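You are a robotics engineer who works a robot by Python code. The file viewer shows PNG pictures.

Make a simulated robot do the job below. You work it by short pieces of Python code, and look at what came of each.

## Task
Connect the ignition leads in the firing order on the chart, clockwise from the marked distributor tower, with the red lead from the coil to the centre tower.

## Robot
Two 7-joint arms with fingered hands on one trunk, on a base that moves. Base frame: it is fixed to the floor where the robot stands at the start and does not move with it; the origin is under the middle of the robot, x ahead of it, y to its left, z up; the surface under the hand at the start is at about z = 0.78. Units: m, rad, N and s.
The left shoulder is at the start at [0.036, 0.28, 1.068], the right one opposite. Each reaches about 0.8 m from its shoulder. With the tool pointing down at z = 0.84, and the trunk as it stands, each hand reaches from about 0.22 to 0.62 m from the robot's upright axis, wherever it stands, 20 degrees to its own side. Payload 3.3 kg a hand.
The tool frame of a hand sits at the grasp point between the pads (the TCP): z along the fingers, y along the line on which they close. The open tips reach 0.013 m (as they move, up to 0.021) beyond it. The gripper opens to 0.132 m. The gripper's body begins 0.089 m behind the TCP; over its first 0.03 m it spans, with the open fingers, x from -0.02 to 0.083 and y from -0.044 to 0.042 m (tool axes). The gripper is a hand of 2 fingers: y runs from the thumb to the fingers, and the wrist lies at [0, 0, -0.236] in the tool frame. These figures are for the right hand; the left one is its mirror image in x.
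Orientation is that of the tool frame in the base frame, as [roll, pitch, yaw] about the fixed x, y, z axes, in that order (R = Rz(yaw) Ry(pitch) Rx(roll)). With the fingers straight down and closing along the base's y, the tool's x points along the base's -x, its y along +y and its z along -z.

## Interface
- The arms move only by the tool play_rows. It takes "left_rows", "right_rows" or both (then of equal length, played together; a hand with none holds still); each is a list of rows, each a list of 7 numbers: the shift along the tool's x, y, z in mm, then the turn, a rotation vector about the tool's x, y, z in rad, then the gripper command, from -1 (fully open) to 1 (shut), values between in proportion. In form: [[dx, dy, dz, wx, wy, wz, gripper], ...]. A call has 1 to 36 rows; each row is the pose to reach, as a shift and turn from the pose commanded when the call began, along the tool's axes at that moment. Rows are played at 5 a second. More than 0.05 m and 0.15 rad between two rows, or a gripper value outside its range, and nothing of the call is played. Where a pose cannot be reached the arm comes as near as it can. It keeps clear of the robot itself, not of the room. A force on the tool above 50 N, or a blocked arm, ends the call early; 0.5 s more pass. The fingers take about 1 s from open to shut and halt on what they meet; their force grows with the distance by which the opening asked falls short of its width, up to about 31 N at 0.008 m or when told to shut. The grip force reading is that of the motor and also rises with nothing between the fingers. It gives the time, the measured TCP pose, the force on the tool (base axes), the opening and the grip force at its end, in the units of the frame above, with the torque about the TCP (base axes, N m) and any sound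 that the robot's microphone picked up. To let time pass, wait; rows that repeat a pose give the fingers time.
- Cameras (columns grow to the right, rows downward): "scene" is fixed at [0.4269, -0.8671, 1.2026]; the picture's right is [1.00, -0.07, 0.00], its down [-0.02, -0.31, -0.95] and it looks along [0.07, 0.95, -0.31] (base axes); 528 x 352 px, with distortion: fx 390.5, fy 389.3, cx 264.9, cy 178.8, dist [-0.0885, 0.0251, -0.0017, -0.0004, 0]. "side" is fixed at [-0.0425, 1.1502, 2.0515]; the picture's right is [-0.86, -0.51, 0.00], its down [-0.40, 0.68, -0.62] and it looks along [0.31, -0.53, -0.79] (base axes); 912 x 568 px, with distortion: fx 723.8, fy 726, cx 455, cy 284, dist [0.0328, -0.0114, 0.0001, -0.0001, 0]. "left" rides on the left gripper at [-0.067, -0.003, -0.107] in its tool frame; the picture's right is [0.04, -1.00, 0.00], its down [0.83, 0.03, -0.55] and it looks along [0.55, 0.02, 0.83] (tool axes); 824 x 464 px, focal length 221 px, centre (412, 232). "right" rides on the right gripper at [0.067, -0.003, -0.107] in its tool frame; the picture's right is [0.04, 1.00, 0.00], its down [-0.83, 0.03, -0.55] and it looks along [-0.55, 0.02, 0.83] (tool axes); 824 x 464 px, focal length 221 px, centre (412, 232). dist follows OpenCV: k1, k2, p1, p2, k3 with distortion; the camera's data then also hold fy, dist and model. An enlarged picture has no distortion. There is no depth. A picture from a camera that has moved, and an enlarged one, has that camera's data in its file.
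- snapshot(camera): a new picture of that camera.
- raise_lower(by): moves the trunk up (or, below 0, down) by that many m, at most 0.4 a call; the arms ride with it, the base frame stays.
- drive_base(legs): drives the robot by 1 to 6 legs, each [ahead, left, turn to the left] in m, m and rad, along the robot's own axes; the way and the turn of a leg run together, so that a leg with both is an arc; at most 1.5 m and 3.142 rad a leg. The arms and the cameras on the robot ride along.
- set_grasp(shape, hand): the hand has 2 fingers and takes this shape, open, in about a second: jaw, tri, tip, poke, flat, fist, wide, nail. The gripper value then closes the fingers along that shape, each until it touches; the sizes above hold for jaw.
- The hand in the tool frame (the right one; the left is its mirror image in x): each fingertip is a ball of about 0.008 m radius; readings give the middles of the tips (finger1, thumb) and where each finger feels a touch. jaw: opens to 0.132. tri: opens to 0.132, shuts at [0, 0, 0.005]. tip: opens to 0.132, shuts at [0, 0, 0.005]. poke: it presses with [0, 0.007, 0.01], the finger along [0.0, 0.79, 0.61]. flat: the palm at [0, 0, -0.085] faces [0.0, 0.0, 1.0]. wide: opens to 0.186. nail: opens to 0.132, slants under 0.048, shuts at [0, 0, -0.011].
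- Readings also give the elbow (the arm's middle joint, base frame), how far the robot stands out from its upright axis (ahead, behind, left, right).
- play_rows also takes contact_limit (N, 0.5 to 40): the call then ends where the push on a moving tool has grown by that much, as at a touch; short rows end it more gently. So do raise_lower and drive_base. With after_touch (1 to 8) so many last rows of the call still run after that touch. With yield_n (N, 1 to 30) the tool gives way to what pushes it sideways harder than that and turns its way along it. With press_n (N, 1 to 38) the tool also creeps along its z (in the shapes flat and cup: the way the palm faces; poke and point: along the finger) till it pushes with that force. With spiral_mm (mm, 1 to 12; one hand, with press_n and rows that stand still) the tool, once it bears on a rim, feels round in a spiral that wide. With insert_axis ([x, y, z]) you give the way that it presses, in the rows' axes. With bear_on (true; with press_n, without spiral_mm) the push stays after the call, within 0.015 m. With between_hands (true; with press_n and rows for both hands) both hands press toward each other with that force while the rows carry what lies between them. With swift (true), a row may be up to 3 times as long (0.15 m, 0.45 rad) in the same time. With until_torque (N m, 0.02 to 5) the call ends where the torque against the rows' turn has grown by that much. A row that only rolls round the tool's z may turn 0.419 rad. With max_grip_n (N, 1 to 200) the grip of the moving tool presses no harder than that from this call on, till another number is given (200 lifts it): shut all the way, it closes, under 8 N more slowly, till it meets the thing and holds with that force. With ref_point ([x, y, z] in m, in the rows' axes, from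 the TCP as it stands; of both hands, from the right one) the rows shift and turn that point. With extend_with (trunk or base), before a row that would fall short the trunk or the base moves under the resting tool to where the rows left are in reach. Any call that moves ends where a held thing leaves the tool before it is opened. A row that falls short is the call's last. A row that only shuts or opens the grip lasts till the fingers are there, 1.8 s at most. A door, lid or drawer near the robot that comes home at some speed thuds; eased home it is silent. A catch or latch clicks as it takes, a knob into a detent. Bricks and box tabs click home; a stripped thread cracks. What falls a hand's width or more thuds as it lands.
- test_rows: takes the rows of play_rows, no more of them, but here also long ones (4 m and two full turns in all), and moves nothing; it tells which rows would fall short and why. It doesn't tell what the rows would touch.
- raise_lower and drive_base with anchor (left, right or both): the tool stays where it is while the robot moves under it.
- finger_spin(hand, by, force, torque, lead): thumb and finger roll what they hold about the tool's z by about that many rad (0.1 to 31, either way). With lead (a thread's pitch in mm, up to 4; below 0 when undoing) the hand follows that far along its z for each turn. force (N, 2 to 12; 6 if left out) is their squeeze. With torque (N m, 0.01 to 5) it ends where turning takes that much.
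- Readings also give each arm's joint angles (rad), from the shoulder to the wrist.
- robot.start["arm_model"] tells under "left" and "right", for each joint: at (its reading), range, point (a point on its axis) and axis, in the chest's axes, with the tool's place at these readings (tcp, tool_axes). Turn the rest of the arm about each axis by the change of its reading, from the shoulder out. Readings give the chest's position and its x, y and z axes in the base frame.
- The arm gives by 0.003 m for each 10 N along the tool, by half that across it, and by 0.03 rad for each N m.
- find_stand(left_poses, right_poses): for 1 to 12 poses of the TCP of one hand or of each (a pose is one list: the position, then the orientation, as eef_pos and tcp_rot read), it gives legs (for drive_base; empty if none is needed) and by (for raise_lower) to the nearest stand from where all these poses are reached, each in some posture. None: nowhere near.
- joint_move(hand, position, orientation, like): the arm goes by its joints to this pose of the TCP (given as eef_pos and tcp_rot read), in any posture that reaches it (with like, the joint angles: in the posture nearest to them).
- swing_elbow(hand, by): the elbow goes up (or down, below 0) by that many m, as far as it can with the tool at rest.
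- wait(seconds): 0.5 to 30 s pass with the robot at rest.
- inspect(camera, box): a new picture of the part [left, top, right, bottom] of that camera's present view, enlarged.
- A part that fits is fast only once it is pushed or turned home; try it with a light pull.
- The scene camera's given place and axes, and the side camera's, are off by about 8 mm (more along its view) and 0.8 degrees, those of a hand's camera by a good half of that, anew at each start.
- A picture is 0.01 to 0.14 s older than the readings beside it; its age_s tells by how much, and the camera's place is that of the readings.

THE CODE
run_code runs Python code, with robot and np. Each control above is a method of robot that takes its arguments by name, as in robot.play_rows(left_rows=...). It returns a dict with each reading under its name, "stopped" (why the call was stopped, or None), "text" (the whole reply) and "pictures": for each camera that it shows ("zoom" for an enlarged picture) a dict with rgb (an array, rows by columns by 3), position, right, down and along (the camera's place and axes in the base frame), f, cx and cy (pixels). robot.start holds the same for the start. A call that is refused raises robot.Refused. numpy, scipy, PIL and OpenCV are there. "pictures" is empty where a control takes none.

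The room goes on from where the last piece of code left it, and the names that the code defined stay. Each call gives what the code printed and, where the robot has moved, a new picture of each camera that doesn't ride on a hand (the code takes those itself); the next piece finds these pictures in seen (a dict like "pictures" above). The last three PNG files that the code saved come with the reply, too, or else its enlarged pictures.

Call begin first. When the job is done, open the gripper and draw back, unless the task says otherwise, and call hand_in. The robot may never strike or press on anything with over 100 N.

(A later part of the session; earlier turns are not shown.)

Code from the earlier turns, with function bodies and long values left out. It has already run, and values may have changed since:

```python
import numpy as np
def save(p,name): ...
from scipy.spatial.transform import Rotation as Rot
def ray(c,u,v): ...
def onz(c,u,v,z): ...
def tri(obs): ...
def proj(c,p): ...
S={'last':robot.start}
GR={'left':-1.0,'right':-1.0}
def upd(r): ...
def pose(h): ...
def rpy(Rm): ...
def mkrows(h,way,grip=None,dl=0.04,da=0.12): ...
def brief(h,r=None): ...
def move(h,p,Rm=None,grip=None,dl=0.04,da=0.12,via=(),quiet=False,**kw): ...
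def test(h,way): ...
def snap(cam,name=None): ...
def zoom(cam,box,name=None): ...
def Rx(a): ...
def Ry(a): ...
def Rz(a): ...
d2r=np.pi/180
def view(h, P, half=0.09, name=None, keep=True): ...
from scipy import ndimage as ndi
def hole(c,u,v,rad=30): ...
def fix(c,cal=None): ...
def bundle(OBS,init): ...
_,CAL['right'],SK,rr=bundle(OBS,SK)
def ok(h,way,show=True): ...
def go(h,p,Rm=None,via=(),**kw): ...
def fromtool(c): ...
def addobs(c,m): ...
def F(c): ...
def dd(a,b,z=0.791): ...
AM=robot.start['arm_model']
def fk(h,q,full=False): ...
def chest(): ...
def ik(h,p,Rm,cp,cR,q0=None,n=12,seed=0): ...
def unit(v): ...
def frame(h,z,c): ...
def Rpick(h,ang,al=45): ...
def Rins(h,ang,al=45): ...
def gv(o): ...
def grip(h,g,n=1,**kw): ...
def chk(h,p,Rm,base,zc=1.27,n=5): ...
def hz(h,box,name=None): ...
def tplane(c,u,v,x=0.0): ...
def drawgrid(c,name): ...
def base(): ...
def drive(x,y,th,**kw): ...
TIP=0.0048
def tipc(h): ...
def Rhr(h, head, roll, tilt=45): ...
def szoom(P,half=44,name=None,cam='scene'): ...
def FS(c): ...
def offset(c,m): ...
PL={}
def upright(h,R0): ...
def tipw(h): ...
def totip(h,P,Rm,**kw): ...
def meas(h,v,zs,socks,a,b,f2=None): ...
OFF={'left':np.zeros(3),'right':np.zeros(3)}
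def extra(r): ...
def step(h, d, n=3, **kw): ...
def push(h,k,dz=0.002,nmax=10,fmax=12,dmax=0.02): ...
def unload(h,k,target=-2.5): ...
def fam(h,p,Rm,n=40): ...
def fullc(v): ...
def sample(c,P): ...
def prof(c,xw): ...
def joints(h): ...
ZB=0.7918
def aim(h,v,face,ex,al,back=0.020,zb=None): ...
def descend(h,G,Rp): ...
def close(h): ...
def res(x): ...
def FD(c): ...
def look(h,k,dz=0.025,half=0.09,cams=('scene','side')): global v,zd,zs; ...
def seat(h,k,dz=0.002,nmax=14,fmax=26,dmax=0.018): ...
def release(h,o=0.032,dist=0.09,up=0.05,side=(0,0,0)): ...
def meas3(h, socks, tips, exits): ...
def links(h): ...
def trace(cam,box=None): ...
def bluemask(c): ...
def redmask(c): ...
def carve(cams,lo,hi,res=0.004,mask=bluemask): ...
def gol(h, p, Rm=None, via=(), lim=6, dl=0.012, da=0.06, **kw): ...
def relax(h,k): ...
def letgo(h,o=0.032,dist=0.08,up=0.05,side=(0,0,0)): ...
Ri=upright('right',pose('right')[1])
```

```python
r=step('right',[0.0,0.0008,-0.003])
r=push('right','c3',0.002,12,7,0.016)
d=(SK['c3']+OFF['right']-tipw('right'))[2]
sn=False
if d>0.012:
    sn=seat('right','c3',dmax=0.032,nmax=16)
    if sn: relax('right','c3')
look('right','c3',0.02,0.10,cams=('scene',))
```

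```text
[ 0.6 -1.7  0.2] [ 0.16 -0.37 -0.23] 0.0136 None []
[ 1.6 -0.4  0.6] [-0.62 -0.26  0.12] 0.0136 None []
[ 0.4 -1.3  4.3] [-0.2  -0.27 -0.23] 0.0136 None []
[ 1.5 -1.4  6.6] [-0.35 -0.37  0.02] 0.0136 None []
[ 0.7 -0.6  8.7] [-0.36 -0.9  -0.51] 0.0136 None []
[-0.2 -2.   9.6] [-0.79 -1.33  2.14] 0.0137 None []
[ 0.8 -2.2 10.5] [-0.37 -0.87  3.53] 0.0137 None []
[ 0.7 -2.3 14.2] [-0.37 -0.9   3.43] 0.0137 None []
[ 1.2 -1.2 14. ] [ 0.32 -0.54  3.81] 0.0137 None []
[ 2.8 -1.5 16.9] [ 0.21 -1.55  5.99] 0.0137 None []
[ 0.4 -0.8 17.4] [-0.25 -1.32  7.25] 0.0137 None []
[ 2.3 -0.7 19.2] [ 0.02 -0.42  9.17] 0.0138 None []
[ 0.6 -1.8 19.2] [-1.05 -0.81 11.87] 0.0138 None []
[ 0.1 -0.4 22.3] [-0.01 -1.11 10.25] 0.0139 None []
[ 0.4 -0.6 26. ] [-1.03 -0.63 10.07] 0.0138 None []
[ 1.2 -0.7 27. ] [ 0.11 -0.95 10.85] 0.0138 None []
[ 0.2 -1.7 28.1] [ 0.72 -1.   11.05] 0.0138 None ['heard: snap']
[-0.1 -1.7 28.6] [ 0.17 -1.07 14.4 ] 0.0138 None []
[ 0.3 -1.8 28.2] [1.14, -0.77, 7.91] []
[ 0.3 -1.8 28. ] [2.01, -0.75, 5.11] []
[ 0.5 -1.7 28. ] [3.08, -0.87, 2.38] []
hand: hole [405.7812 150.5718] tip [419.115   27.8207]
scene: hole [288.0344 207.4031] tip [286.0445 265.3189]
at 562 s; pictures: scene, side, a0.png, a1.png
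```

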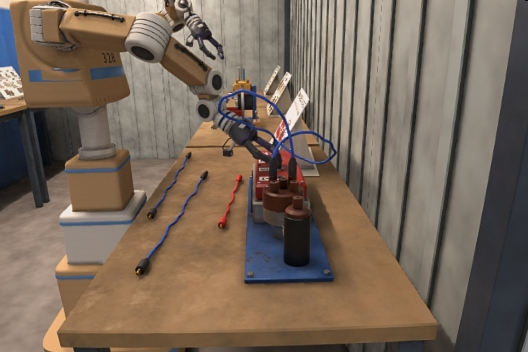

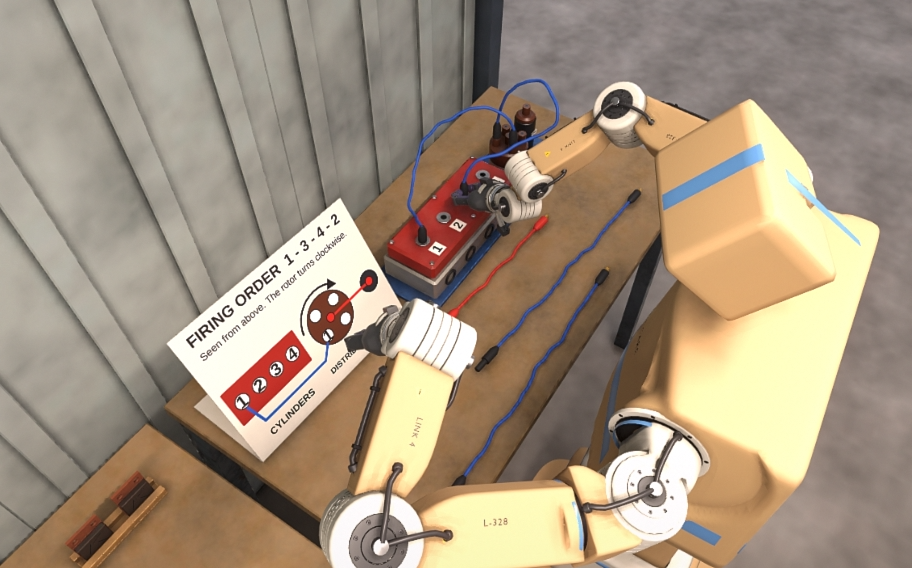

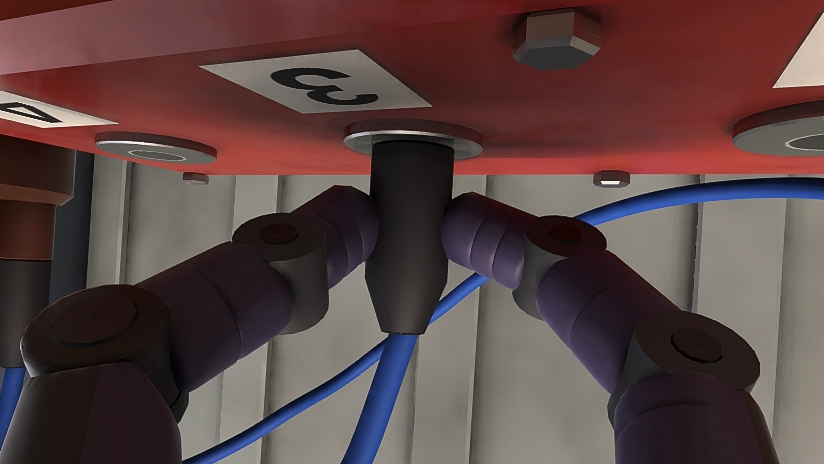

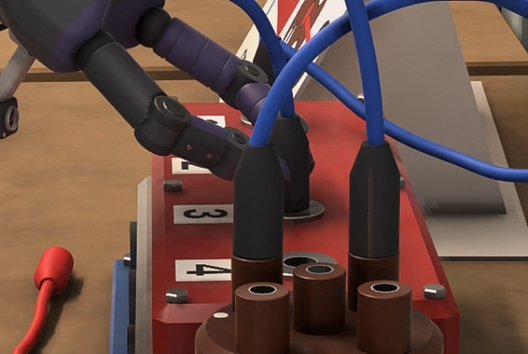

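```python
letgo('right',0.034,0.09,0.03,side=(0,0.02,0)); joints('right')
gol('right',[0.41,0.30,1.02],Rins('right',10,45),lim=4,dl=0.02,da=0.1); joints('right')
zs=szoom([0.46,0.03,1.05],80,'a1.png'); zd=szoom([0.46,0.03,1.03],110,'a2.png',cam='side')
```

```text
right t 563.2 pos [0.5234, 0.1431, 0.9153] rot [-3.102, 0.977, 2.694] F [0.5, 0.5, -0.2] T [0.0, 0.0, -0.04] open 0.0361 gf 0.2 stop None
  tips [[-0.0005, 0.0247, 0.0054], [-0.0003, -0.0266, 0.0032]]
right t 568.4 pos [0.4439, 0.2072, 0.9454] rot [-3.105, 0.979, 2.689] F [-0.4, 0.3, -0.1] T [0.01, -0.01, 0.01] open 0.0358 gf 0.2 stop None
right [1.602, 0.234, -2.19, 1.686, -1.475, -0.929, 2.183] elbow [0.2345, 0.1771, 1.2563]
right t 573.9 pos [0.4108, 0.2985, 1.0218] rot [3.142, 0.782, -2.968] F [0.0, 0.6, 0.1] T [0.02, 0.0, 0.01] open 0.0358 gf 0.0 stop None
right [1.927, 0.597, -2.105, 2.136, -0.906, -0.688, 1.236] elbow [0.1899, 0.0797, 1.3374]
at 574 s; pictures: scene, side, a1.png, a2.png
```

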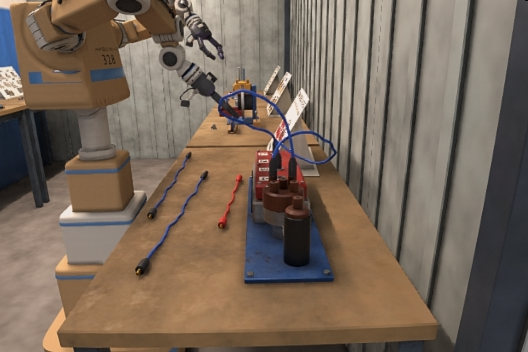

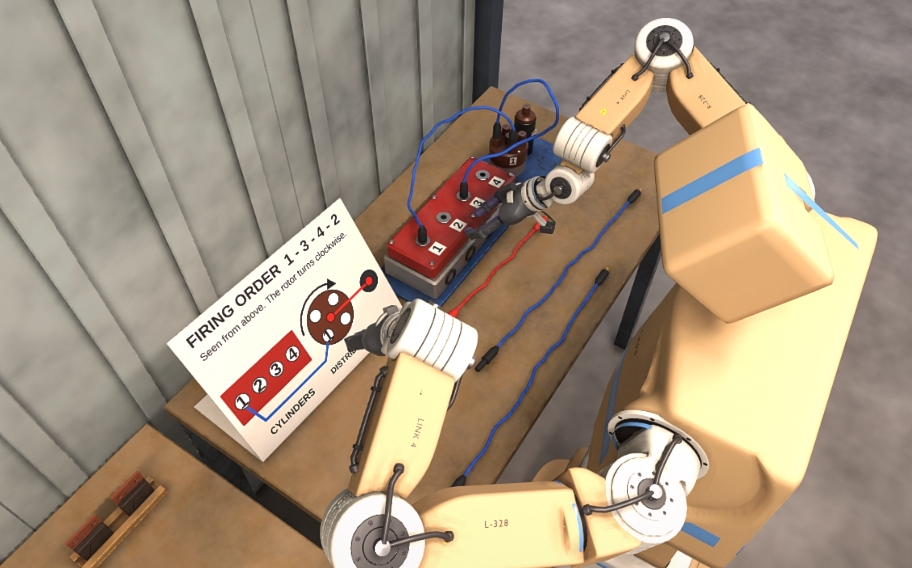

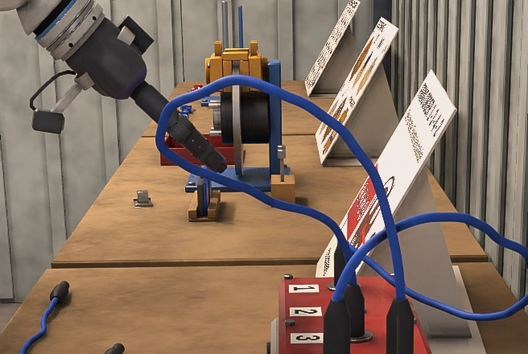

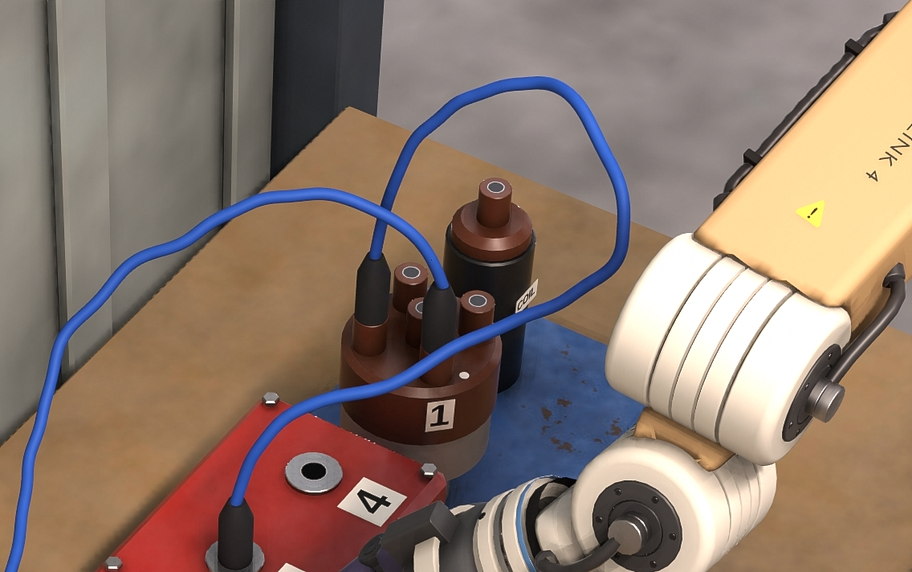

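```python
import inspect as _i
a=robot.snapshot(camera='scene'); b=robot.snapshot(camera='side')
from PIL import Image
Image.fromarray(a['pictures']['scene']['rgb']).save('a0.png'); Image.fromarray(b['pictures']['side']['rgb']).save('a1.png')
```

```text
at 574 s; pictures: a0.png, a1.png
```

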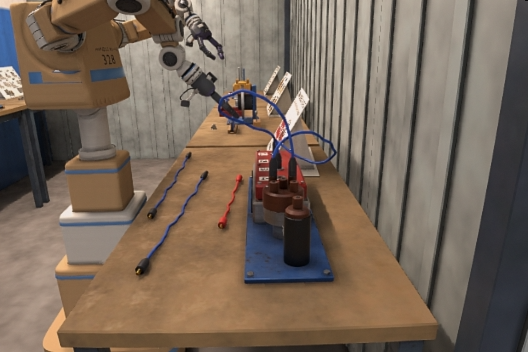

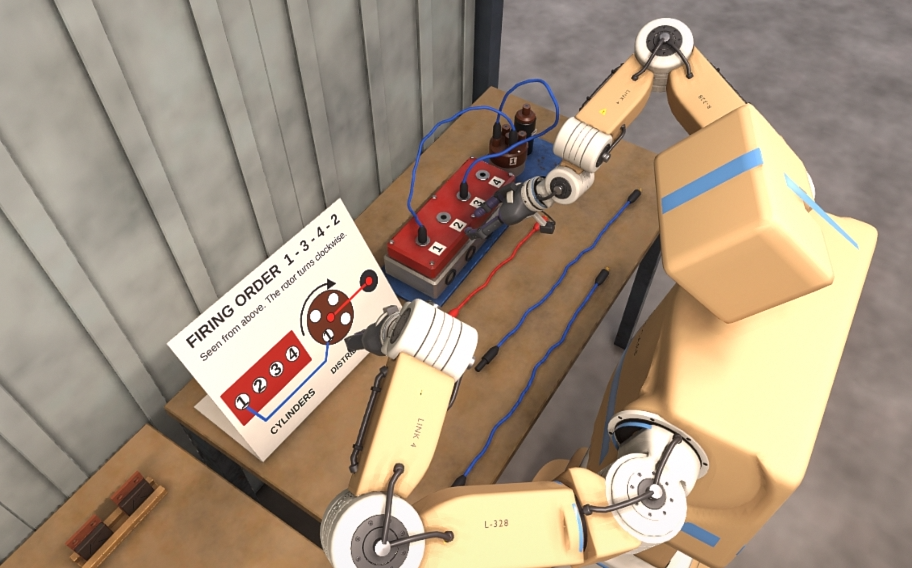

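```python
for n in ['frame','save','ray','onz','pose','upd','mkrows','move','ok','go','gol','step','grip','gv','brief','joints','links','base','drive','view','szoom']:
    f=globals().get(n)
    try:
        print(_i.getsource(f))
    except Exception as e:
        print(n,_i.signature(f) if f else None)
print(TIP,ZB,OFF,PL,GR)
for h in ['left','right']: print(h,np.array(AM[h]['range']).round(2).tolist())
zs=szoom(np.array([0.5,-0.06,0.99]),170,'a1.png'); zd=szoom(np.array([0.5,-0.06,0.99]),190,'a2.png',cam='side')
```

```text
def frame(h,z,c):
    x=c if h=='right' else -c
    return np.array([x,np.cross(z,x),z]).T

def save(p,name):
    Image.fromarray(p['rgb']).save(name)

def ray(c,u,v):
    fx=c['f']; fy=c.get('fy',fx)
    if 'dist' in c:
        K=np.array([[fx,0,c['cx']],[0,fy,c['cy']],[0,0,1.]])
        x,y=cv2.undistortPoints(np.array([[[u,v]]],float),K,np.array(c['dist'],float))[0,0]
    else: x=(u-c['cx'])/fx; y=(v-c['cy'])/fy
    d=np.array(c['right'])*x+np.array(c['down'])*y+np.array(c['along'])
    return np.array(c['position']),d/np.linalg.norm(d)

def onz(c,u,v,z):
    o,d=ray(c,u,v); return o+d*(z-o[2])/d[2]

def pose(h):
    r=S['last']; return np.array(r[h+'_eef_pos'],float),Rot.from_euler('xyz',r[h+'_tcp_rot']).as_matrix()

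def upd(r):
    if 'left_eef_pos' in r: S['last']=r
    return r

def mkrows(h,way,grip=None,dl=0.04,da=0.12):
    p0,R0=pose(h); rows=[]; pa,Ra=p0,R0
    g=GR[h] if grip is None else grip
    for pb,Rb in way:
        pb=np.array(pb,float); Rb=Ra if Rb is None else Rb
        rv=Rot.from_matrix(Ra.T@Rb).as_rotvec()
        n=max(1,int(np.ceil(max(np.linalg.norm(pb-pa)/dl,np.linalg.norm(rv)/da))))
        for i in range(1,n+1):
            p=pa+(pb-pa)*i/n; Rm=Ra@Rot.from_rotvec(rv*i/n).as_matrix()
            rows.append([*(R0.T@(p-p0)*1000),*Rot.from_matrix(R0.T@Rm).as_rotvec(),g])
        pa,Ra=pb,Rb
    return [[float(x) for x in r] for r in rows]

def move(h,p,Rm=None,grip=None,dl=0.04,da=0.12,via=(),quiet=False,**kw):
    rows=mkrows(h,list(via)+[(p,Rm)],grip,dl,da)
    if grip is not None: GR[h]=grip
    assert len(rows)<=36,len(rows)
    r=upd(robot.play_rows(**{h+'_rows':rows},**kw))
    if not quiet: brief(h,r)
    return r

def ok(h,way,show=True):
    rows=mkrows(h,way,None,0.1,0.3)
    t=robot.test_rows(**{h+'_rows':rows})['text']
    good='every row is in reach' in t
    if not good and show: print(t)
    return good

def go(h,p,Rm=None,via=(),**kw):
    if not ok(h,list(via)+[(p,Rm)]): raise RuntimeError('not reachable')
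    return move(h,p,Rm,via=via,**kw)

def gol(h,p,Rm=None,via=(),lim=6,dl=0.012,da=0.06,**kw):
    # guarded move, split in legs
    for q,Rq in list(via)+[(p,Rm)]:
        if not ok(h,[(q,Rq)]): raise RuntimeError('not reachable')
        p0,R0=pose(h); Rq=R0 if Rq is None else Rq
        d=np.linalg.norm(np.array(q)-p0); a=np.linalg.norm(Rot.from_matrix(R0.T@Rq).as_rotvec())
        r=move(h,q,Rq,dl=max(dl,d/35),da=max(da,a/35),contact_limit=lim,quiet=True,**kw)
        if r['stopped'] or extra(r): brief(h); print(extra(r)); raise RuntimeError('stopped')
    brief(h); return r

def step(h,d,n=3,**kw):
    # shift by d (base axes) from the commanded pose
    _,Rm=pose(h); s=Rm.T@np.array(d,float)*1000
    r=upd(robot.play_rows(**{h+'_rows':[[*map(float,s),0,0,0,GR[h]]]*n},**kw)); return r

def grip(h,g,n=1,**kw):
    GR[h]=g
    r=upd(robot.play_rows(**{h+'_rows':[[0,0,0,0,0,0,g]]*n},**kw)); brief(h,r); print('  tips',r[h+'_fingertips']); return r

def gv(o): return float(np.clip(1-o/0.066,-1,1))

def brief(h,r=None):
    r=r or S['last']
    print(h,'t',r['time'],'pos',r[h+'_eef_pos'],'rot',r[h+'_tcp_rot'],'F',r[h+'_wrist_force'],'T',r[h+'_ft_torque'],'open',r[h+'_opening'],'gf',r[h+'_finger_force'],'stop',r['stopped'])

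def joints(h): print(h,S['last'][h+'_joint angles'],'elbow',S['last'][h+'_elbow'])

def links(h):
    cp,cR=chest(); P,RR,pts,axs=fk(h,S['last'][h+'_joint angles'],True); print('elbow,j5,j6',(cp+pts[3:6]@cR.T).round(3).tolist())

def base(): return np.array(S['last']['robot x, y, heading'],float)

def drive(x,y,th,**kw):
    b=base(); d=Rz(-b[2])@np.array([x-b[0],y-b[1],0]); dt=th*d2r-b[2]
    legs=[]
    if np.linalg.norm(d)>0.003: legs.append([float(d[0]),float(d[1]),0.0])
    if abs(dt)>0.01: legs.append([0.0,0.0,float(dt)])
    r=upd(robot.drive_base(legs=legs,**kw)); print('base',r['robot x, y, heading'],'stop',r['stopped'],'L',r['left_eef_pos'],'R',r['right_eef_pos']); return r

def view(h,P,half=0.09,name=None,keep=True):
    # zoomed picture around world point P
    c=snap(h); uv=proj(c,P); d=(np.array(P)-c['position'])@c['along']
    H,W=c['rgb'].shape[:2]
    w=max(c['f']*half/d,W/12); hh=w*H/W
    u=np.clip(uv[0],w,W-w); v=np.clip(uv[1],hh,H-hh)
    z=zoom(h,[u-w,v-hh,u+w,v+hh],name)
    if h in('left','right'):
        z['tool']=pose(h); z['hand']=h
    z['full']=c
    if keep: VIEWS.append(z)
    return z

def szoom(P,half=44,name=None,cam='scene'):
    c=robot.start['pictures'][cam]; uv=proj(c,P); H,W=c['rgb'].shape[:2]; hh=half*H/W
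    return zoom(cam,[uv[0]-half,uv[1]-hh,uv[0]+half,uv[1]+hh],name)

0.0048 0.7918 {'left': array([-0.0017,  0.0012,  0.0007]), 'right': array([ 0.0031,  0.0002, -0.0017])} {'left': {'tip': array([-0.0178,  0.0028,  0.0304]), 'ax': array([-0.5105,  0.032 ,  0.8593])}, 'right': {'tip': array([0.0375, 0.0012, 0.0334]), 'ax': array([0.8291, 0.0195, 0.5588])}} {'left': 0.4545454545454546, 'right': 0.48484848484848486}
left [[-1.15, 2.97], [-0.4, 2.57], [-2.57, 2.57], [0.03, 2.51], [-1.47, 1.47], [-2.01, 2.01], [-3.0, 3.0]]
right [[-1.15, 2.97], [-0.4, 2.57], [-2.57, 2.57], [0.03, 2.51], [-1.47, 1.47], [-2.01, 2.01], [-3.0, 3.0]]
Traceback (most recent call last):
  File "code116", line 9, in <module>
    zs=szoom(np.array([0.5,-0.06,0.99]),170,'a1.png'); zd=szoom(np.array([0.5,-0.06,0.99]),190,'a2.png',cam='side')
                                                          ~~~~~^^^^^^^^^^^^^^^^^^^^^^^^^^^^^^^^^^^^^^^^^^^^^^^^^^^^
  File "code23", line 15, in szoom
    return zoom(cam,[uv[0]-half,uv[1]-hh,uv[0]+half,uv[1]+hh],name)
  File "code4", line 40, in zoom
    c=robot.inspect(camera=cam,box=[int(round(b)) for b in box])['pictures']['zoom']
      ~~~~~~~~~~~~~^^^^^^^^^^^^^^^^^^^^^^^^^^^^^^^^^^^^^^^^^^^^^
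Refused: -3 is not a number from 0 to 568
at 574 s; pictures: a1.png
```

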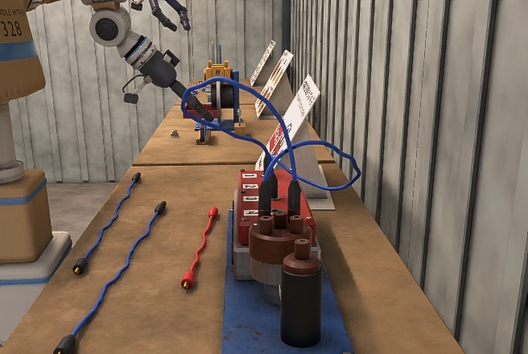

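```python
zd=szoom(np.array([0.5,-0.04,0.96]),150,'a2.png',cam='side')
zs=szoom(np.array([0.5,-0.06,0.99]),100,'a1.png')
print(S['last']['text'])
```

```text
time: 573.9
left_eef_pos: [0.3503, 0.6824, 1.18]
left_tcp_rot: [-3.141, -0.694, -0.608]
left_wrist_force: [-0.7, -0.4, -0.2]
left_ft_torque: [-0.01, 0.02, -0.02]
left_opening: 0.0371
left_finger_force: 0.1
left_shape: jaw
left_fingertips: [[-0.0008, 0.0264, 0.0052], [-0.0007, -0.0256, 0.0035]]
left_joint angles: [1.848, 0.805, -1.178, 2.173, -1.456, -0.01, 0.815]
left_elbow: [0.1485, 0.9727, 1.3332]
right_eef_pos: [0.4108, 0.2985, 1.0218]
right_tcp_rot: [3.142, 0.782, -2.968]
right_wrist_force: [0.0, 0.6, 0.1]
right_ft_torque: [0.02, 0.0, 0.01]
right_opening: 0.0358
right_finger_force: 0.0
right_shape: jaw
right_fingertips: [[-0.0005, 0.0247, 0.0054], [-0.0003, -0.0266, 0.0032]]
right_joint angles: [1.927, 0.597, -2.105, 2.136, -0.906, -0.688, 1.236]
right_elbow: [0.1899, 0.0797, 1.3374]
right joints allow a turn about the tool's z of: [1.745, -4.363]
trunk travel left (down, up): [-0.545, 0.216]
robot x, y, heading: [-0.0806, 0.5022, 0.006]
stands out: [0.511, 0.3, 0.541, 0.494]
chest position: [-0.0752, 0.5017, 1.266]
chest axes: [[0.9999, 0.0075, -0.0129], [-0.0075, 1.0, -0.0001], [0.0129, 0.0002, 0.9999]]
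stops so far: 1
at 574 s; pictures: a2.png, a1.png
```

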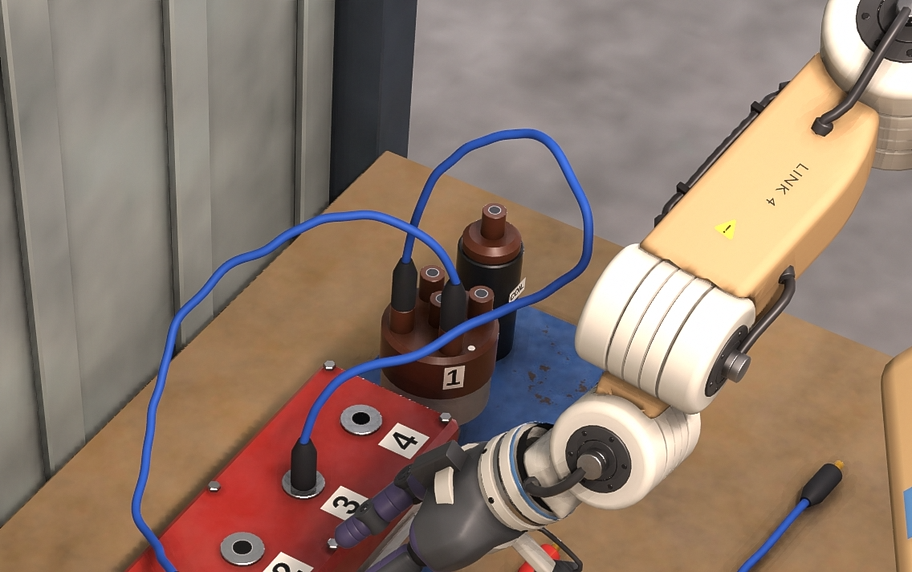

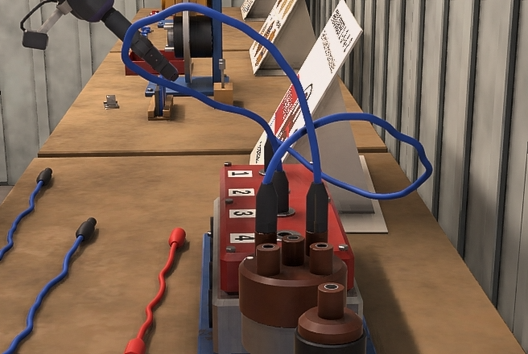

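```python
def dens(pl,n=120):
    pl=np.array(pl,float); s=np.r_[0,np.cumsum(np.linalg.norm(np.diff(pl,axis=0),axis=1))]
    t=np.linspace(0,s[-1],n); return np.stack([np.interp(t,s,pl[:,k]) for k in range(pl.shape[1])],1)
def trace(ca,pa,cb,pb,n=24):
    A=dens(pa);B=dens(pb)
    oa=ca['position'];ob=cb['position']
    da=np.array([ray(ca,*u)[1] for u in A]); db=np.array([ray(cb,*u)[1] for u in B])
    nrm=np.cross(da[:,None],db[None]); cost=np.abs(nrm@(ob-oa))/np.linalg.norm(nrm,axis=2)
    D=np.full(cost.shape,1e9); D[0,0]=cost[0,0]; pr={}
    for i in range(len(A)):
        for j in range(len(B)):
            if i==j==0: continue
            c=[(D[i-a,j-b]+cost[i,j]*(a+b)+0.0012*(a!=b),(i-a,j-b)) for a,b in((1,1),(1,0),(0,1)) if i>=a and j>=b]
            D[i,j],pr[i,j]=min(c)
    ij=(len(A)-1,len(B)-1); P=[]
    while True:
        P.append(tri([(ca,*A[ij[0]]),(cb,*B[ij[1]])])[0])
        if ij==(0,0): break
        ij=pr[ij]
    P=ndi.gaussian_filter1d(np.array(P[::-1]),2,axis=0,mode='nearest')
    return dens(P,n)
fs_,fd_=FS(zs),FD(zd)
L3=trace(fs_,[(316,182),(313,140),(305,100),(290,65),(265,38),(230,17),(190,6),(155,12),(133,30),(126,52),(135,68),(165,84),(205,98),(240,112),(265,135),(278,160),(281,170)],
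 fd_,[(406,258),(413,215),(428,180),(455,152),(495,135),(530,133),(555,150),(575,185),(588,225),(585,260),(565,283),(520,303),(470,325),(430,350),(390,363),(345,377),(320,405),(305,440)])
L1=trace(fs_,[(267,180),(275,160),(295,140),(325,125),(360,116),(385,122),(410,138),(427,160),(425,178),(400,194),(370,195)],
 fd_,[(455,283),(440,252),(410,228),(370,215),(330,218),(285,237),(240,260),(200,292),(175,325),(160,380),(148,440),(137,500),(145,535)])
print(L3.round(3),np.linalg.norm(np.diff(L3,axis=0),axis=1).sum()); print(L1.round(3))
def segd(P,a,b):
    t=np.clip((P-a)@(b-a)/max((b-a)@(b-a),1e-12),0,1); return np.linalg.norm(P-a-t[:,None]*(b-a),axis=1)
def caps(h,p,Rm,el=None,o=0.02):
    sx=1 if h=='right' else -1; T=lambda x,y,z:p+Rm@np.array([sx*x,y,z])
    C={'f1':(T(0,o/2+0.008,0.005),T(0,0.04,-0.05),0.01),'f2':(T(0,-o/2-0.008,0.005),T(0,-0.04,-0.05),0.01),
       'palm':(T(0,0.025,-0.10),T(0,-0.025,-0.10),0.024),'cam':(T(0.067,0.015,-0.112),T(0.067,-0.02,-0.112),0.018),'wr':(T(0,0,-0.14),T(0,0,-0.236),0.045)}
    if el is not None: C['fore']=(T(0,0,-0.236),np.array(el),0.06)
    return C
def clr(h,p,Rm,P,el=None,o=0.02):
    return {k:round(float(segd(P,a,b).min()-r),3) for k,(a,b,r) in caps(h,p,Rm,el,o).items()}
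OBS=np.vstack([dens(L3,80),dens(L1,60)])
Rp=Rpick('right',84,45); G=np.array([0.419,0.374,0.7918]); pp=G-Rp[:,2]*TIP
for b in [(-0.13,0.07,80),(-0.13,0.2,80),(-0.1,0.25,70),(-0.1,0.25,60),(-0.06,0.33,25),(-0.08,0.3,45),(-0.13,0.3,80),(-0.13,0.2,90)]:
    c=chk('right',pp,Rp,b,1.2)
    print(b,c,clr('right',pp,Rp,OBS,c[2])['fore'] if c else None)
Ri=Rins('right',87,45); pi_=SK['C']+[0,0,0.02]-Ri[:,2]*TIP
for b in [(-0.005,0.07,45),(-0.03,0.0,30),(0.0,0.07,60),(-0.03,-0.05,20)]:
    c=chk('right',pi_,Ri,b,1.27); print(b,c,clr('right',pi_,Ri,OBS,c[2]) if c else None)
```

```text
[[ 0.539 -0.033  0.977]
 [ 0.536 -0.03   1.   ]
 [ 0.533 -0.028  1.023]
 [ 0.527 -0.028  1.046]
 [ 0.518 -0.032  1.067]
 [ 0.504 -0.038  1.085]
 [ 0.487 -0.041  1.1  ]
 [ 0.466 -0.041  1.111]
 [ 0.445 -0.037  1.118]
 [ 0.424 -0.026  1.118]
 [ 0.406 -0.013  1.112]
 [ 0.39  -0.001  1.099]
 [ 0.382  0.012  1.081]
 [ 0.387  0.027  1.065]
 [ 0.403  0.038  1.052]
 [ 0.42   0.051  1.041]
 [ 0.435  0.066  1.033]
 [ 0.448  0.084  1.025]
 [ 0.464  0.098  1.016]
 [ 0.483  0.107  1.005]
 [ 0.501  0.106  0.989]
 [ 0.515  0.105  0.971]
 [ 0.521  0.123  0.958]
 [ 0.526  0.136  0.94 ]] 0.5359546297472064
[[ 0.497 -0.029  0.976]
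 [ 0.505 -0.028  0.992]
 [ 0.517 -0.026  1.005]
 [ 0.533 -0.023  1.014]
 [ 0.549 -0.017  1.019]
 [ 0.565 -0.01   1.021]
 [ 0.579  0.002  1.021]
 [ 0.592  0.013  1.017]
 [ 0.605  0.025  1.012]
 [ 0.617  0.036  1.005]
 [ 0.629  0.046  0.996]
 [ 0.64   0.057  0.987]
 [ 0.65   0.067  0.975]
 [ 0.659  0.075  0.962]
 [ 0.664  0.088  0.951]
 [ 0.665  0.1    0.938]
 [ 0.662  0.115  0.928]
 [ 0.657  0.13   0.919]
 [ 0.652  0.145  0.91 ]
 [ 0.646  0.16   0.904]
 [ 0.64   0.176  0.899]
 [ 0.633  0.192  0.894]
 [ 0.63   0.209  0.887]
 [ 0.624  0.223  0.878]]
(-0.13, 0.07, 80) ('0.49', array([-0.27,  0.59,  0.54,  1.79, -0.98, -0.53,  2.39]), array([ 0.31, -0.03,  0.97])) 0.045
(-0.13, 0.2, 80) ('0.10', array([ 2.16,  2.45, -2.46,  2.  , -0.59, -0.18,  2.46]), array([ 0.32, -0.02,  1.06])) -0.003
(-0.1, 0.25, 70) ('0.23', array([-0.01,  1.64, -1.28,  2.08,  0.5 , -0.23,  2.77]), array([0.45, 0.08, 1.19])) 0.02
(-0.1, 0.25, 60) ('0.27', array([-0.23,  1.41, -0.57,  2.  , -0.07, -0.23,  2.73]), array([ 0.4 , -0.01,  1.13])) -0.043
(-0.06, 0.33, 25) ('0.60', array([ 0.6 ,  0.72, -0.81,  1.6 , -0.87, -0.22,  2.4 ]), array([ 0.29, -0.01,  1.02])) 0.033
(-0.08, 0.3, 45) ('0.58', array([-0.04,  0.85, -0.11,  1.88, -0.89, -0.32,  2.41]), array([ 0.3 , -0.02,  1.  ])) 0.036
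(-0.13, 0.3, 80) ('0.16', array([-0.24,  1.66, -1.69,  1.93,  1.15, -0.05,  2.84]), array([0.44, 0.22, 1.2 ])) 0.063
(-0.13, 0.2, 90) ('0.08', array([-0.24,  1.65, -1.68,  1.96,  1.16, -0.2 ,  2.93]), array([0.44, 0.22, 1.2 ])) 0.063
(-0.005, 0.07, 45) ('0.52', array([-0.08,  1.99, -1.13,  1.99,  0.39,  0.4 , -0.4 ]), array([ 0.42, -0.29,  1.36])) {'f1': 0.025, 'f2': 0.024, 'palm': 0.077, 'cam': 0.135, 'wr': 0.078, 'fore': 0.127}
(-0.03, 0.0, 30) ('0.65', array([ 0.93,  1.22, -1.1 ,  1.68, -0.81,  0.24, -0.6 ]), array([ 0.35, -0.41,  1.21])) {'f1': 0.025, 'f2': 0.024, 'palm': 0.077, 'cam': 0.135, 'wr': 0.078, 'fore': 0.127}
(0.0, 0.07, 60) ('0.49', array([-0.  ,  2.  , -1.89,  2.  ,  0.98,  0.43, -0.44]), array([ 0.49, -0.2 ,  1.37])) {'f1': 0.025, 'f2': 0.024, 'palm': 0.077, 'cam': 0.135, 'wr': 0.078, 'fore': 0.127}
(-0.03, -0.05, 20) ('0.61', array([ 1.23,  0.78, -1.36,  1.38, -0.85,  0.24, -0.61]), array([ 0.35, -0.41,  1.2 ])) {'f1': 0.025, 'f2': 0.024, 'palm': 0.077, 'cam': 0.135, 'wr': 0.078, 'fore': 0.127}
at 574 s; pictures: none, as the robot has not moved
```

```python
def famb(h,p,Rm,b,zc,n=30):
    cR=Rz(b[2]*d2r); cp=np.array([b[0],b[1],zc])+cR@[0.004,0,0]
    rg=np.array(AM[h]['range']); mid=rg.mean(1); hw=(rg[:,1]-rg[:,0])/2
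    pt=cR.T@(np.array(p)-cp); Rt=cR.T@Rm; rs=np.random.RandomState(1); out=[]
    for k in range(n):
        q=mid+hw*rs.uniform(-.8,.8,7)
        for it in range(50):
            P,RR,pts,axs=fk(h,q,True)
            e=np.r_[pt-P,0.3*Rot.from_matrix(Rt@RR.T).as_rotvec()]
            if np.linalg.norm(e)<5e-4: break
            J=np.vstack([np.cross(axs,P-pts).T,0.3*axs.T]); dq=J.T@np.linalg.solve(J@J.T+1e-4*np.eye(6),e)
            dq*=min(1,0.5/np.abs(dq).max()); q=np.clip(q+dq,rg[:,0],rg[:,1])
        if np.linalg.norm(e)<0.002: out.append((cp+cR@pts[3],q,(hw-np.abs(q-mid)).min()))
    out.sort(key=lambda x:-x[0][2]); return out
for b in [(-0.08,0.5,0),(-0.08,0.5,15),(-0.06,0.42,15),(-0.06,0.33,25),(-0.08,0.36,10)]:
    f=famb('right',pp,Rp,b,1.25); print(b,len(f))
    for el,q,m in f[::max(1,len(f)//4)]: print('  ',el.round(2),q.round(2),round(m,2),clr('right',pp,Rp,OBS,el)['fore'])
```

```text
(-0.08, 0.5, 0) 16
   [0.21 0.15 1.14] [ 1.25  0.31 -2.29  0.76  0.02  0.75  2.78] 0.22 0.074
   [0.2  0.2  1.12] [ 1.12  0.17 -1.64  0.33 -0.84  0.74  1.95] 0.29 0.074
   [0.2  0.2  1.12] [ 1.12  0.16 -1.64  0.31 -0.85  0.75  1.94] 0.28 0.074
   [0.19 0.25 1.1 ] [ 1.   -0.19  1.06  0.43  0.79 -1.3  -1.13] 0.21 0.074
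(-0.08, 0.5, 15) 13
   [0.27 0.11 1.18] [ 1.33  0.77 -2.36  1.28  0.11  0.45  2.76] 0.2 0.066
   [0.21 0.1  1.08] [ 0.65  0.72 -0.77  1.09 -1.04  0.14  1.89] 0.43 0.073
   [0.22 0.3  1.05] [ 0.77 -0.1   0.84  0.88  1.42 -1.74 -1.64] 0.04 0.074
   [0.2  0.15 1.04] [ 0.53  0.48 -0.08  0.9  -1.39 -0.32  1.54] 0.07 0.074
   [0.17 0.34 1.03] [ 0.64 -0.28  1.11  1.28 -0.02 -1.79 -0.46] 0.12 0.074
(-0.06, 0.42, 15) 13
   [0.3  0.07 1.17] [ 1.33  0.63 -2.31  1.38  0.07  0.25  2.82] 0.18 0.046
   [0.23 0.05 1.06] [ 0.62  0.6  -0.79  1.24 -0.96 -0.04  2.03] 0.51 0.068
   [0.23 0.06 1.05] [ 0.6   0.59 -0.74  1.24 -0.99 -0.06  2.01] 0.48 0.069
   [0.19 0.25 1.02] [ 0.61 -0.25  1.2   1.05 -1.41 -1.59  0.85] 0.05 0.074
   [0.2  0.12 1.01] [ 0.46  0.28 -0.01  1.08 -1.36 -0.53  1.63] 0.11 0.074
(-0.06, 0.33, 25) 12
   [0.36 0.04 1.17] [ 1.33  0.64 -2.34  1.5   0.12  0.01  2.93] 0.07 0.019
   [ 0.29 -0.    1.07] [ 0.64  0.71 -1.05  1.46 -0.65 -0.11  2.33] 0.67 0.017
   [0.26 0.01 1.03] [ 0.47  0.59 -0.65  1.41 -0.88 -0.23  2.14] 0.59 0.047
   [0.22 0.05 1.  ] [ 0.33  0.34 -0.16  1.34 -1.15 -0.49  1.87] 0.31 0.072
(-0.08, 0.36, 10) 11
   [0.27 0.07 1.15] [ 1.3   0.3  -2.3   1.04  0.04  0.37  2.96] 0.05 0.058
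   [0.22 0.07 1.07] [ 0.85  0.26 -0.89  0.79 -0.97 -0.02  1.88] 0.5 0.07
   [0.22 0.08 1.07] [ 0.8   0.22 -0.69  0.73 -1.05 -0.15  1.74] 0.42 0.072
   [0.21 0.09 1.06] [ 0.77  0.18 -0.52  0.7  -1.09 -0.27  1.63] 0.37 0.073
   [0.2  0.1  1.05] [ 0.72  0.1  -0.2   0.65 -1.14 -0.52  1.42] 0.33 0.074
   [0.17 0.16 1.03] [ 0.62 -0.2   0.6   0.8  -0.96 -1.2   0.79] 0.2 0.074
at 574 s; pictures: none, as the robot has not moved
```

```python
h='right'
p,Rm=pose(h)
gol(h,[0.36,0.32,1.13],Rm,lim=5,dl=0.02)
drive(-0.07,0.42,15); joints(h)
way=[([0.38,0.38,1.10],Rhr(h,45,-150,42)),([0.39,0.38,1.08],Rhr(h,80,-90,40)),([0.40,0.38,1.03],Rhr(h,84,0,45))]
print(ok(h,way))
```

```text
right t 579.2 pos [0.3596, 0.3212, 1.1282] rot [3.142, 0.782, -2.968] F [-0.5, 0.4, 0.2] T [-0.04, -0.02, 0.02] open 0.0358 gf 0.1 stop None
base [-0.0708, 0.42, 0.265] stop None L [0.3006, 0.7052, 1.18] R [0.4023, 0.3582, 1.1276]
right [2.304, 0.504, -1.976, 2.37, -1.178, -0.367, 1.669] elbow [0.2569, 0.0924, 1.43]
True
at 581 s; pictures: scene, side
```

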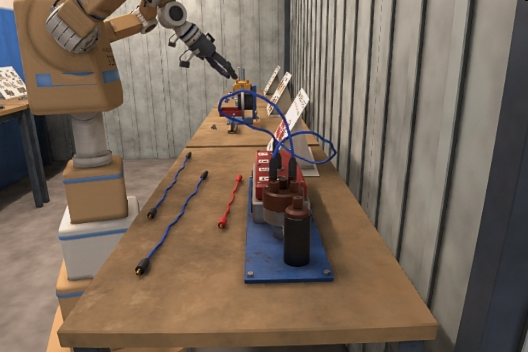

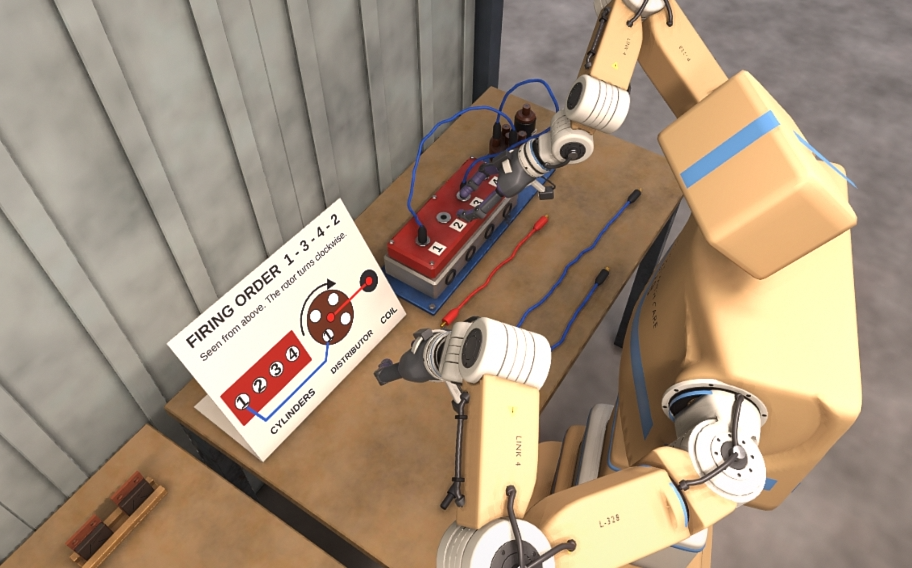

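```python
def clrnow(h,P=None):
    p,Rm=pose(h); c=clr(h,p,Rm,OBS if P is None else P,S['last'][h+'_elbow'],S['last'][h+'_opening']); print('clear',c); joints(h)
for q,Rq in way:
    gol(h,q,Rq,lim=5,dl=0.02,da=0.1); clrnow(h)
print(chest()[0])
```

```text
right t 583.2 pos [0.3802, 0.3792, 1.1005] rot [2.716, 0.618, -3.025] F [-0.1, -0.4, 0.1] T [0.0, 0.0, 0.05] open 0.0358 gf 0.0 stop None
clear {'f1': 0.322, 'f2': 0.255, 'palm': 0.263, 'cam': 0.281, 'wr': 0.276, 'fore': 0.24}
right [2.147, 0.71, -1.923, 2.358, -0.962, -0.342, 1.62] elbow [0.2673, 0.0429, 1.3806]
right t 585.1 pos [0.391, 0.3784, 1.0814] rot [2.445, -0.001, 2.971] F [0.5, -0.3, 0.2] T [0.01, -0.02, 0.02] open 0.0358 gf 0.0 stop None
clear {'f1': 0.306, 'f2': 0.237, 'palm': 0.227, 'cam': 0.272, 'wr': 0.228, 'fore': 0.181}
right [1.974, 0.888, -1.897, 1.997, -0.74, 0.201, 1.669] elbow [0.2658, 0.0038, 1.3302]
right t 589.3 pos [0.3995, 0.3817, 1.0296] rot [3.138, -0.779, 1.473] F [0.0, 0.5, 0.1] T [-0.03, 0.02, -0.01] open 0.0358 gf 0.1 stop None
clear {'f1': 0.238, 'f2': 0.269, 'palm': 0.208, 'cam': 0.275, 'wr': 0.18, 'fore': 0.126}
right [1.679, 0.934, -1.785, 1.902, -0.654, 0.176, 2.972] elbow [0.2682, -0.0035, 1.2756]
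[-0.0653  0.4189  1.2641]
at 589 s; pictures: scene, side
```

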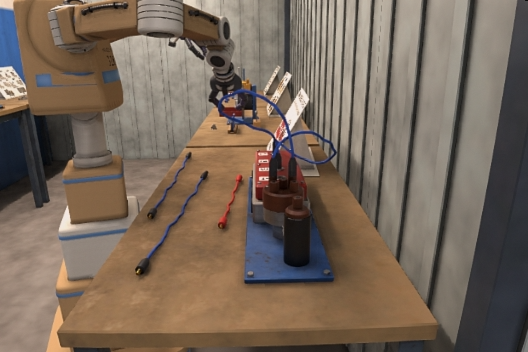

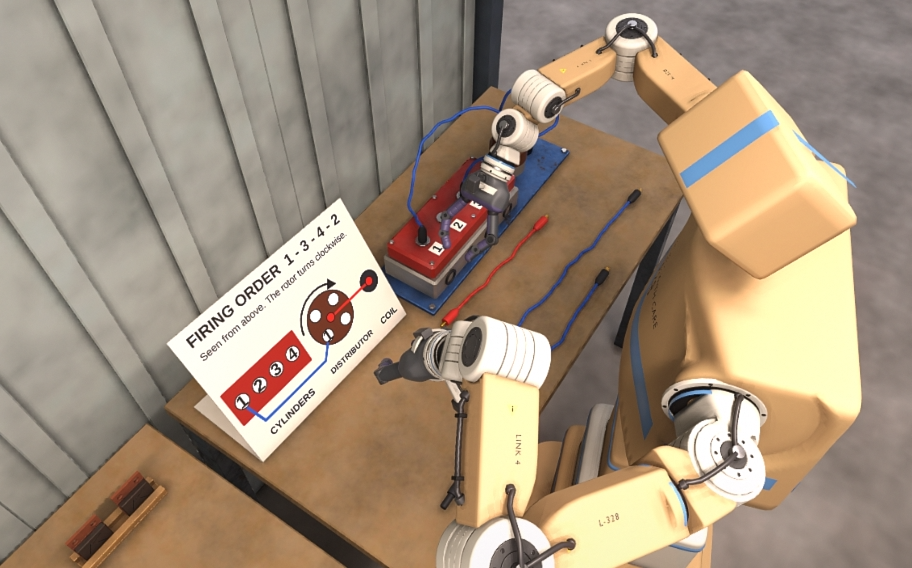

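```python
gol(h,[0.405,0.37,0.94],Rp,lim=4,dl=0.015); clrnow(h)
gol(h,[0.41,0.365,0.875],Rp,lim=4,dl=0.015); clrnow(h)
v=view(h,G,0.12,'a0.png',keep=False); print(proj(F(v),[0.421,0.394,ZB]))
zs=szoom(np.array([0.43,0.3,0.88]),70,'a1.png'); zd=szoom(np.array([0.43,0.3,0.88]),130,'a2.png',cam='side')
```

```text
right t 593.4 pos [0.4046, 0.3707, 0.9388] rot [-3.14, -0.789, 1.463] F [-0.3, 0.7, 0.0] T [-0.01, -0.02, -0.04] open 0.0358 gf 0.0 stop None
clear {'f1': 0.206, 'f2': 0.254, 'palm': 0.176, 'cam': 0.229, 'wr': 0.112, 'fore': 0.077}
right [1.463, 0.906, -1.861, 1.765, -0.471, 0.145, 2.78] elbow [0.2701, 0.0032, 1.2292]
right t 596.5 pos [0.4107, 0.3643, 0.8748] rot [3.142, -0.789, 1.465] F [0.1, -0.3, -0.3] T [0.0, 0.02, 0.02] open 0.0358 gf 0.0 stop None
clear {'f1': 0.197, 'f2': 0.245, 'palm': 0.159, 'cam': 0.211, 'wr': 0.08, 'fore': 0.049}
right [1.337, 0.84, -1.922, 1.604, -0.335, 0.182, 2.684] elbow [0.2761, 0.0142, 1.1983]
[410.5085 162.7218]
at 596 s; pictures: scene, side, a0.png, a1.png, a2.png
```

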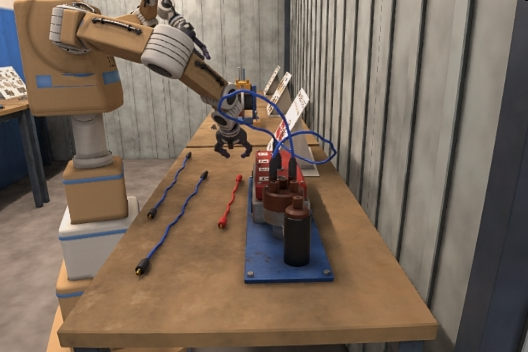

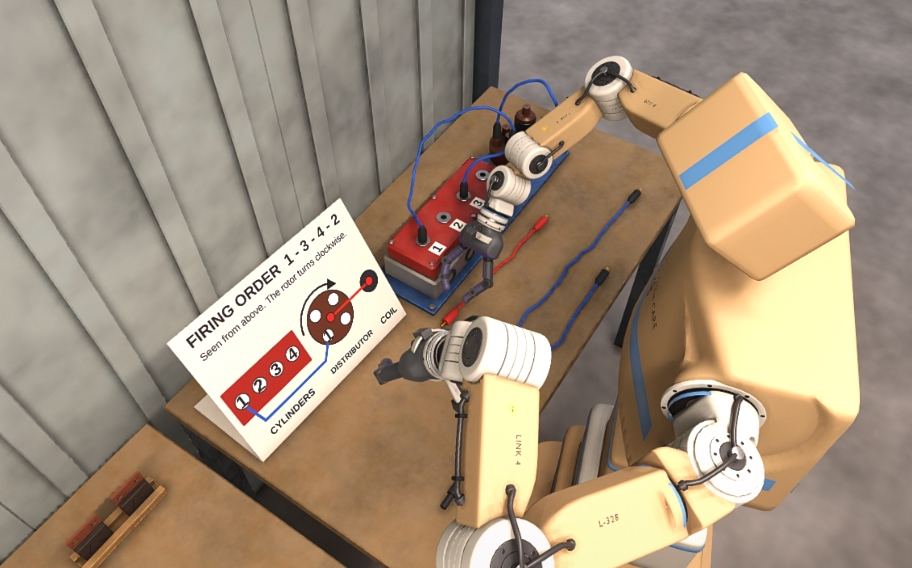

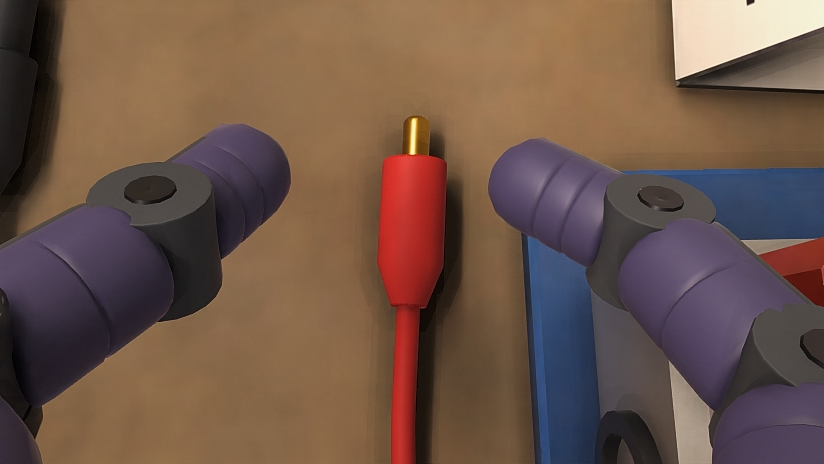

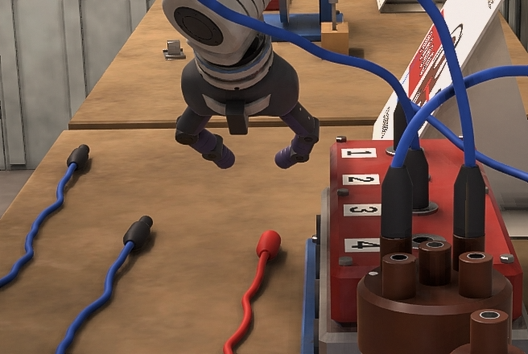

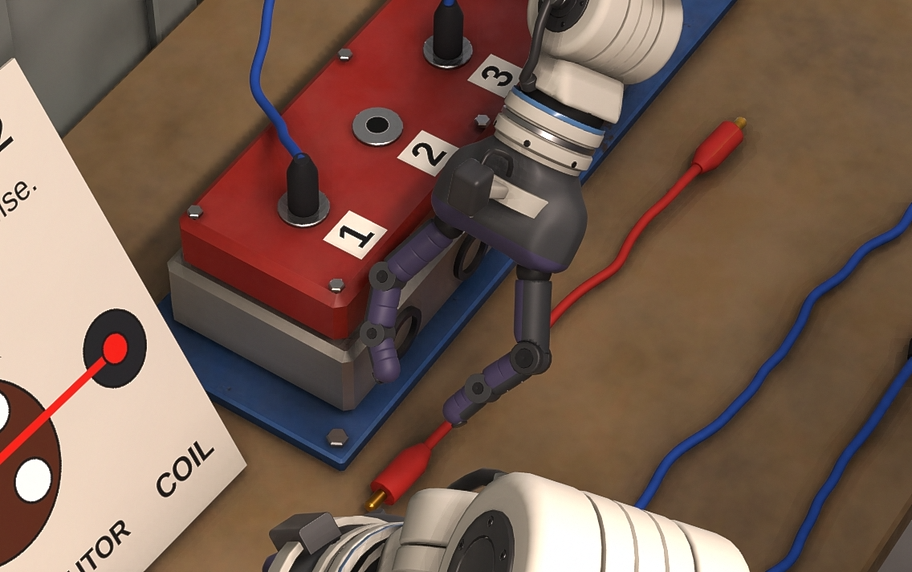

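```python
p,Rm=pose(h); fs_,fd_=FS(zs),FD(zd)
for a,b in [((307,132),(381,280)),((188,130),(527,358)),((299,152),(374,337)),((213,148),(476,392))]:
    P,e=tri([(fs_,*a),(fd_,*b)]); print(P.round(4),e,'tool',(Rm.T@(P-OFF[h]*-1-p)).round(4))
print('grey corner bottom',onz(fd_,345,410,0.793),'plate corner',onz(fd_,343,465,0.793), 'red top corner',onz(fd_,345,305,0.892),onz(fd_,330,305,0.892))
fh=F(v); print('plate edge',onz(fh,527,235,0.793),onz(fh,540,460,0.793),'grey base',onz(fh,592,290,0.793),onz(fh,600,430,0.793))
G,Rp=aim(h,v,(415,160),(407,305),45); print(G)
```

```text
[0.4568 0.3306 0.9038] [1.7, 1.7] tool [-0.0004  0.0525 -0.0391]
[0.3561 0.3373 0.9053] [0.1, 0.1] tool [-0.0022 -0.0484 -0.043 ]
[0.4492 0.3532 0.8801] [0.5, 0.5] tool [-0.002   0.0425 -0.0071]
[0.376  0.3594 0.8837] [0.5, 0.5] tool [-0.0006 -0.0309 -0.0107]
grey corner bottom [0.4714 0.3534 0.793 ] plate corner [0.4503 0.3895 0.793 ] red top corner [0.472  0.3494 0.892 ] [0.4796 0.354  0.892 ]
plate edge [0.4522 0.3706 0.793 ] [0.4492 0.3099 0.793 ] grey base [0.4688 0.3539 0.793 ] [0.4662 0.3163 0.793 ]
face [0.4224 0.3947 0.7918] exit [0.4169 0.3534 0.7918] len 0.04169915800861681 heading 82.54059366068465
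[0.4198 0.3749 0.7918]
at 596 s; pictures: none, as the robot has not moved
```

```python
def caps(h,p,Rm,el=None,o=0.02):
    sx=1 if h=='right' else -1; T=lambda x,y,z:p+Rm@np.array([sx*x,y,z])
    k=0.046+o*0.14; dj=0.021+o*0.45; C={}
    for n,s in (('f',1),('t',-1)):
        C[n+'tip']=(T(0,s*(o/2+0.008),0.005),T(0,s*dj,-0.009),0.0085)
        C[n+'mid']=(T(0,s*dj,-0.009),T(0,s*k,-0.041),0.0105)
        C[n+'prox']=(T(0,s*k,-0.041),T(0,s*0.028,-0.085),0.011)
    C.update({'palm':(T(0,0.022,-0.105),T(0,-0.022,-0.105),0.024),'cam':(T(0.067,0.012,-0.112),T(0.067,-0.018,-0.112),0.017),'wr':(T(0,0,-0.15),T(0,0,-0.236),0.045)})
    if el is not None: C['fore']=(T(0,0,-0.236),np.array(el),0.06)
    return C
G=np.array([0.4224,0.3947,ZB])-0.018*np.array([np.cos(82.5*d2r),np.sin(82.5*d2r),0])
Rp=Rpick(h,58,45); G=G+np.array([-0.002,0,0])
print(G,ok(h,[(G+[0,0,0.07]-Rp[:,2]*TIP,Rp),(G-Rp[:,2]*TIP,Rp)]))
for k,(a,b,r) in caps(h,G-Rp[:,2]*TIP,Rp,None,0.036).items(): print(k,a.round(3),b.round(3),r)
```

```text
[0.4181 0.3769 0.7918] True
ftip [0.44  0.363 0.792] [0.444 0.349 0.802] 0.0085
fmid [0.444 0.349 0.802] [0.444 0.322 0.824] 0.0105
fprox [0.444 0.322 0.824] [0.408 0.308 0.855] 0.011
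ttip [0.396 0.391 0.792] [0.381 0.388 0.802] 0.0085
tmid [0.381 0.388 0.802] [0.358 0.376 0.824] 0.0105
tprox [0.358 0.376 0.824] [0.361 0.338 0.855] 0.011
palm [0.396 0.299 0.869] [0.358 0.323 0.869] 0.024
cam [0.41  0.341 0.922] [0.384 0.357 0.922] 0.017
wr [0.36  0.284 0.901] [0.328 0.232 0.962] 0.045
at 596 s; pictures: scene, side
```

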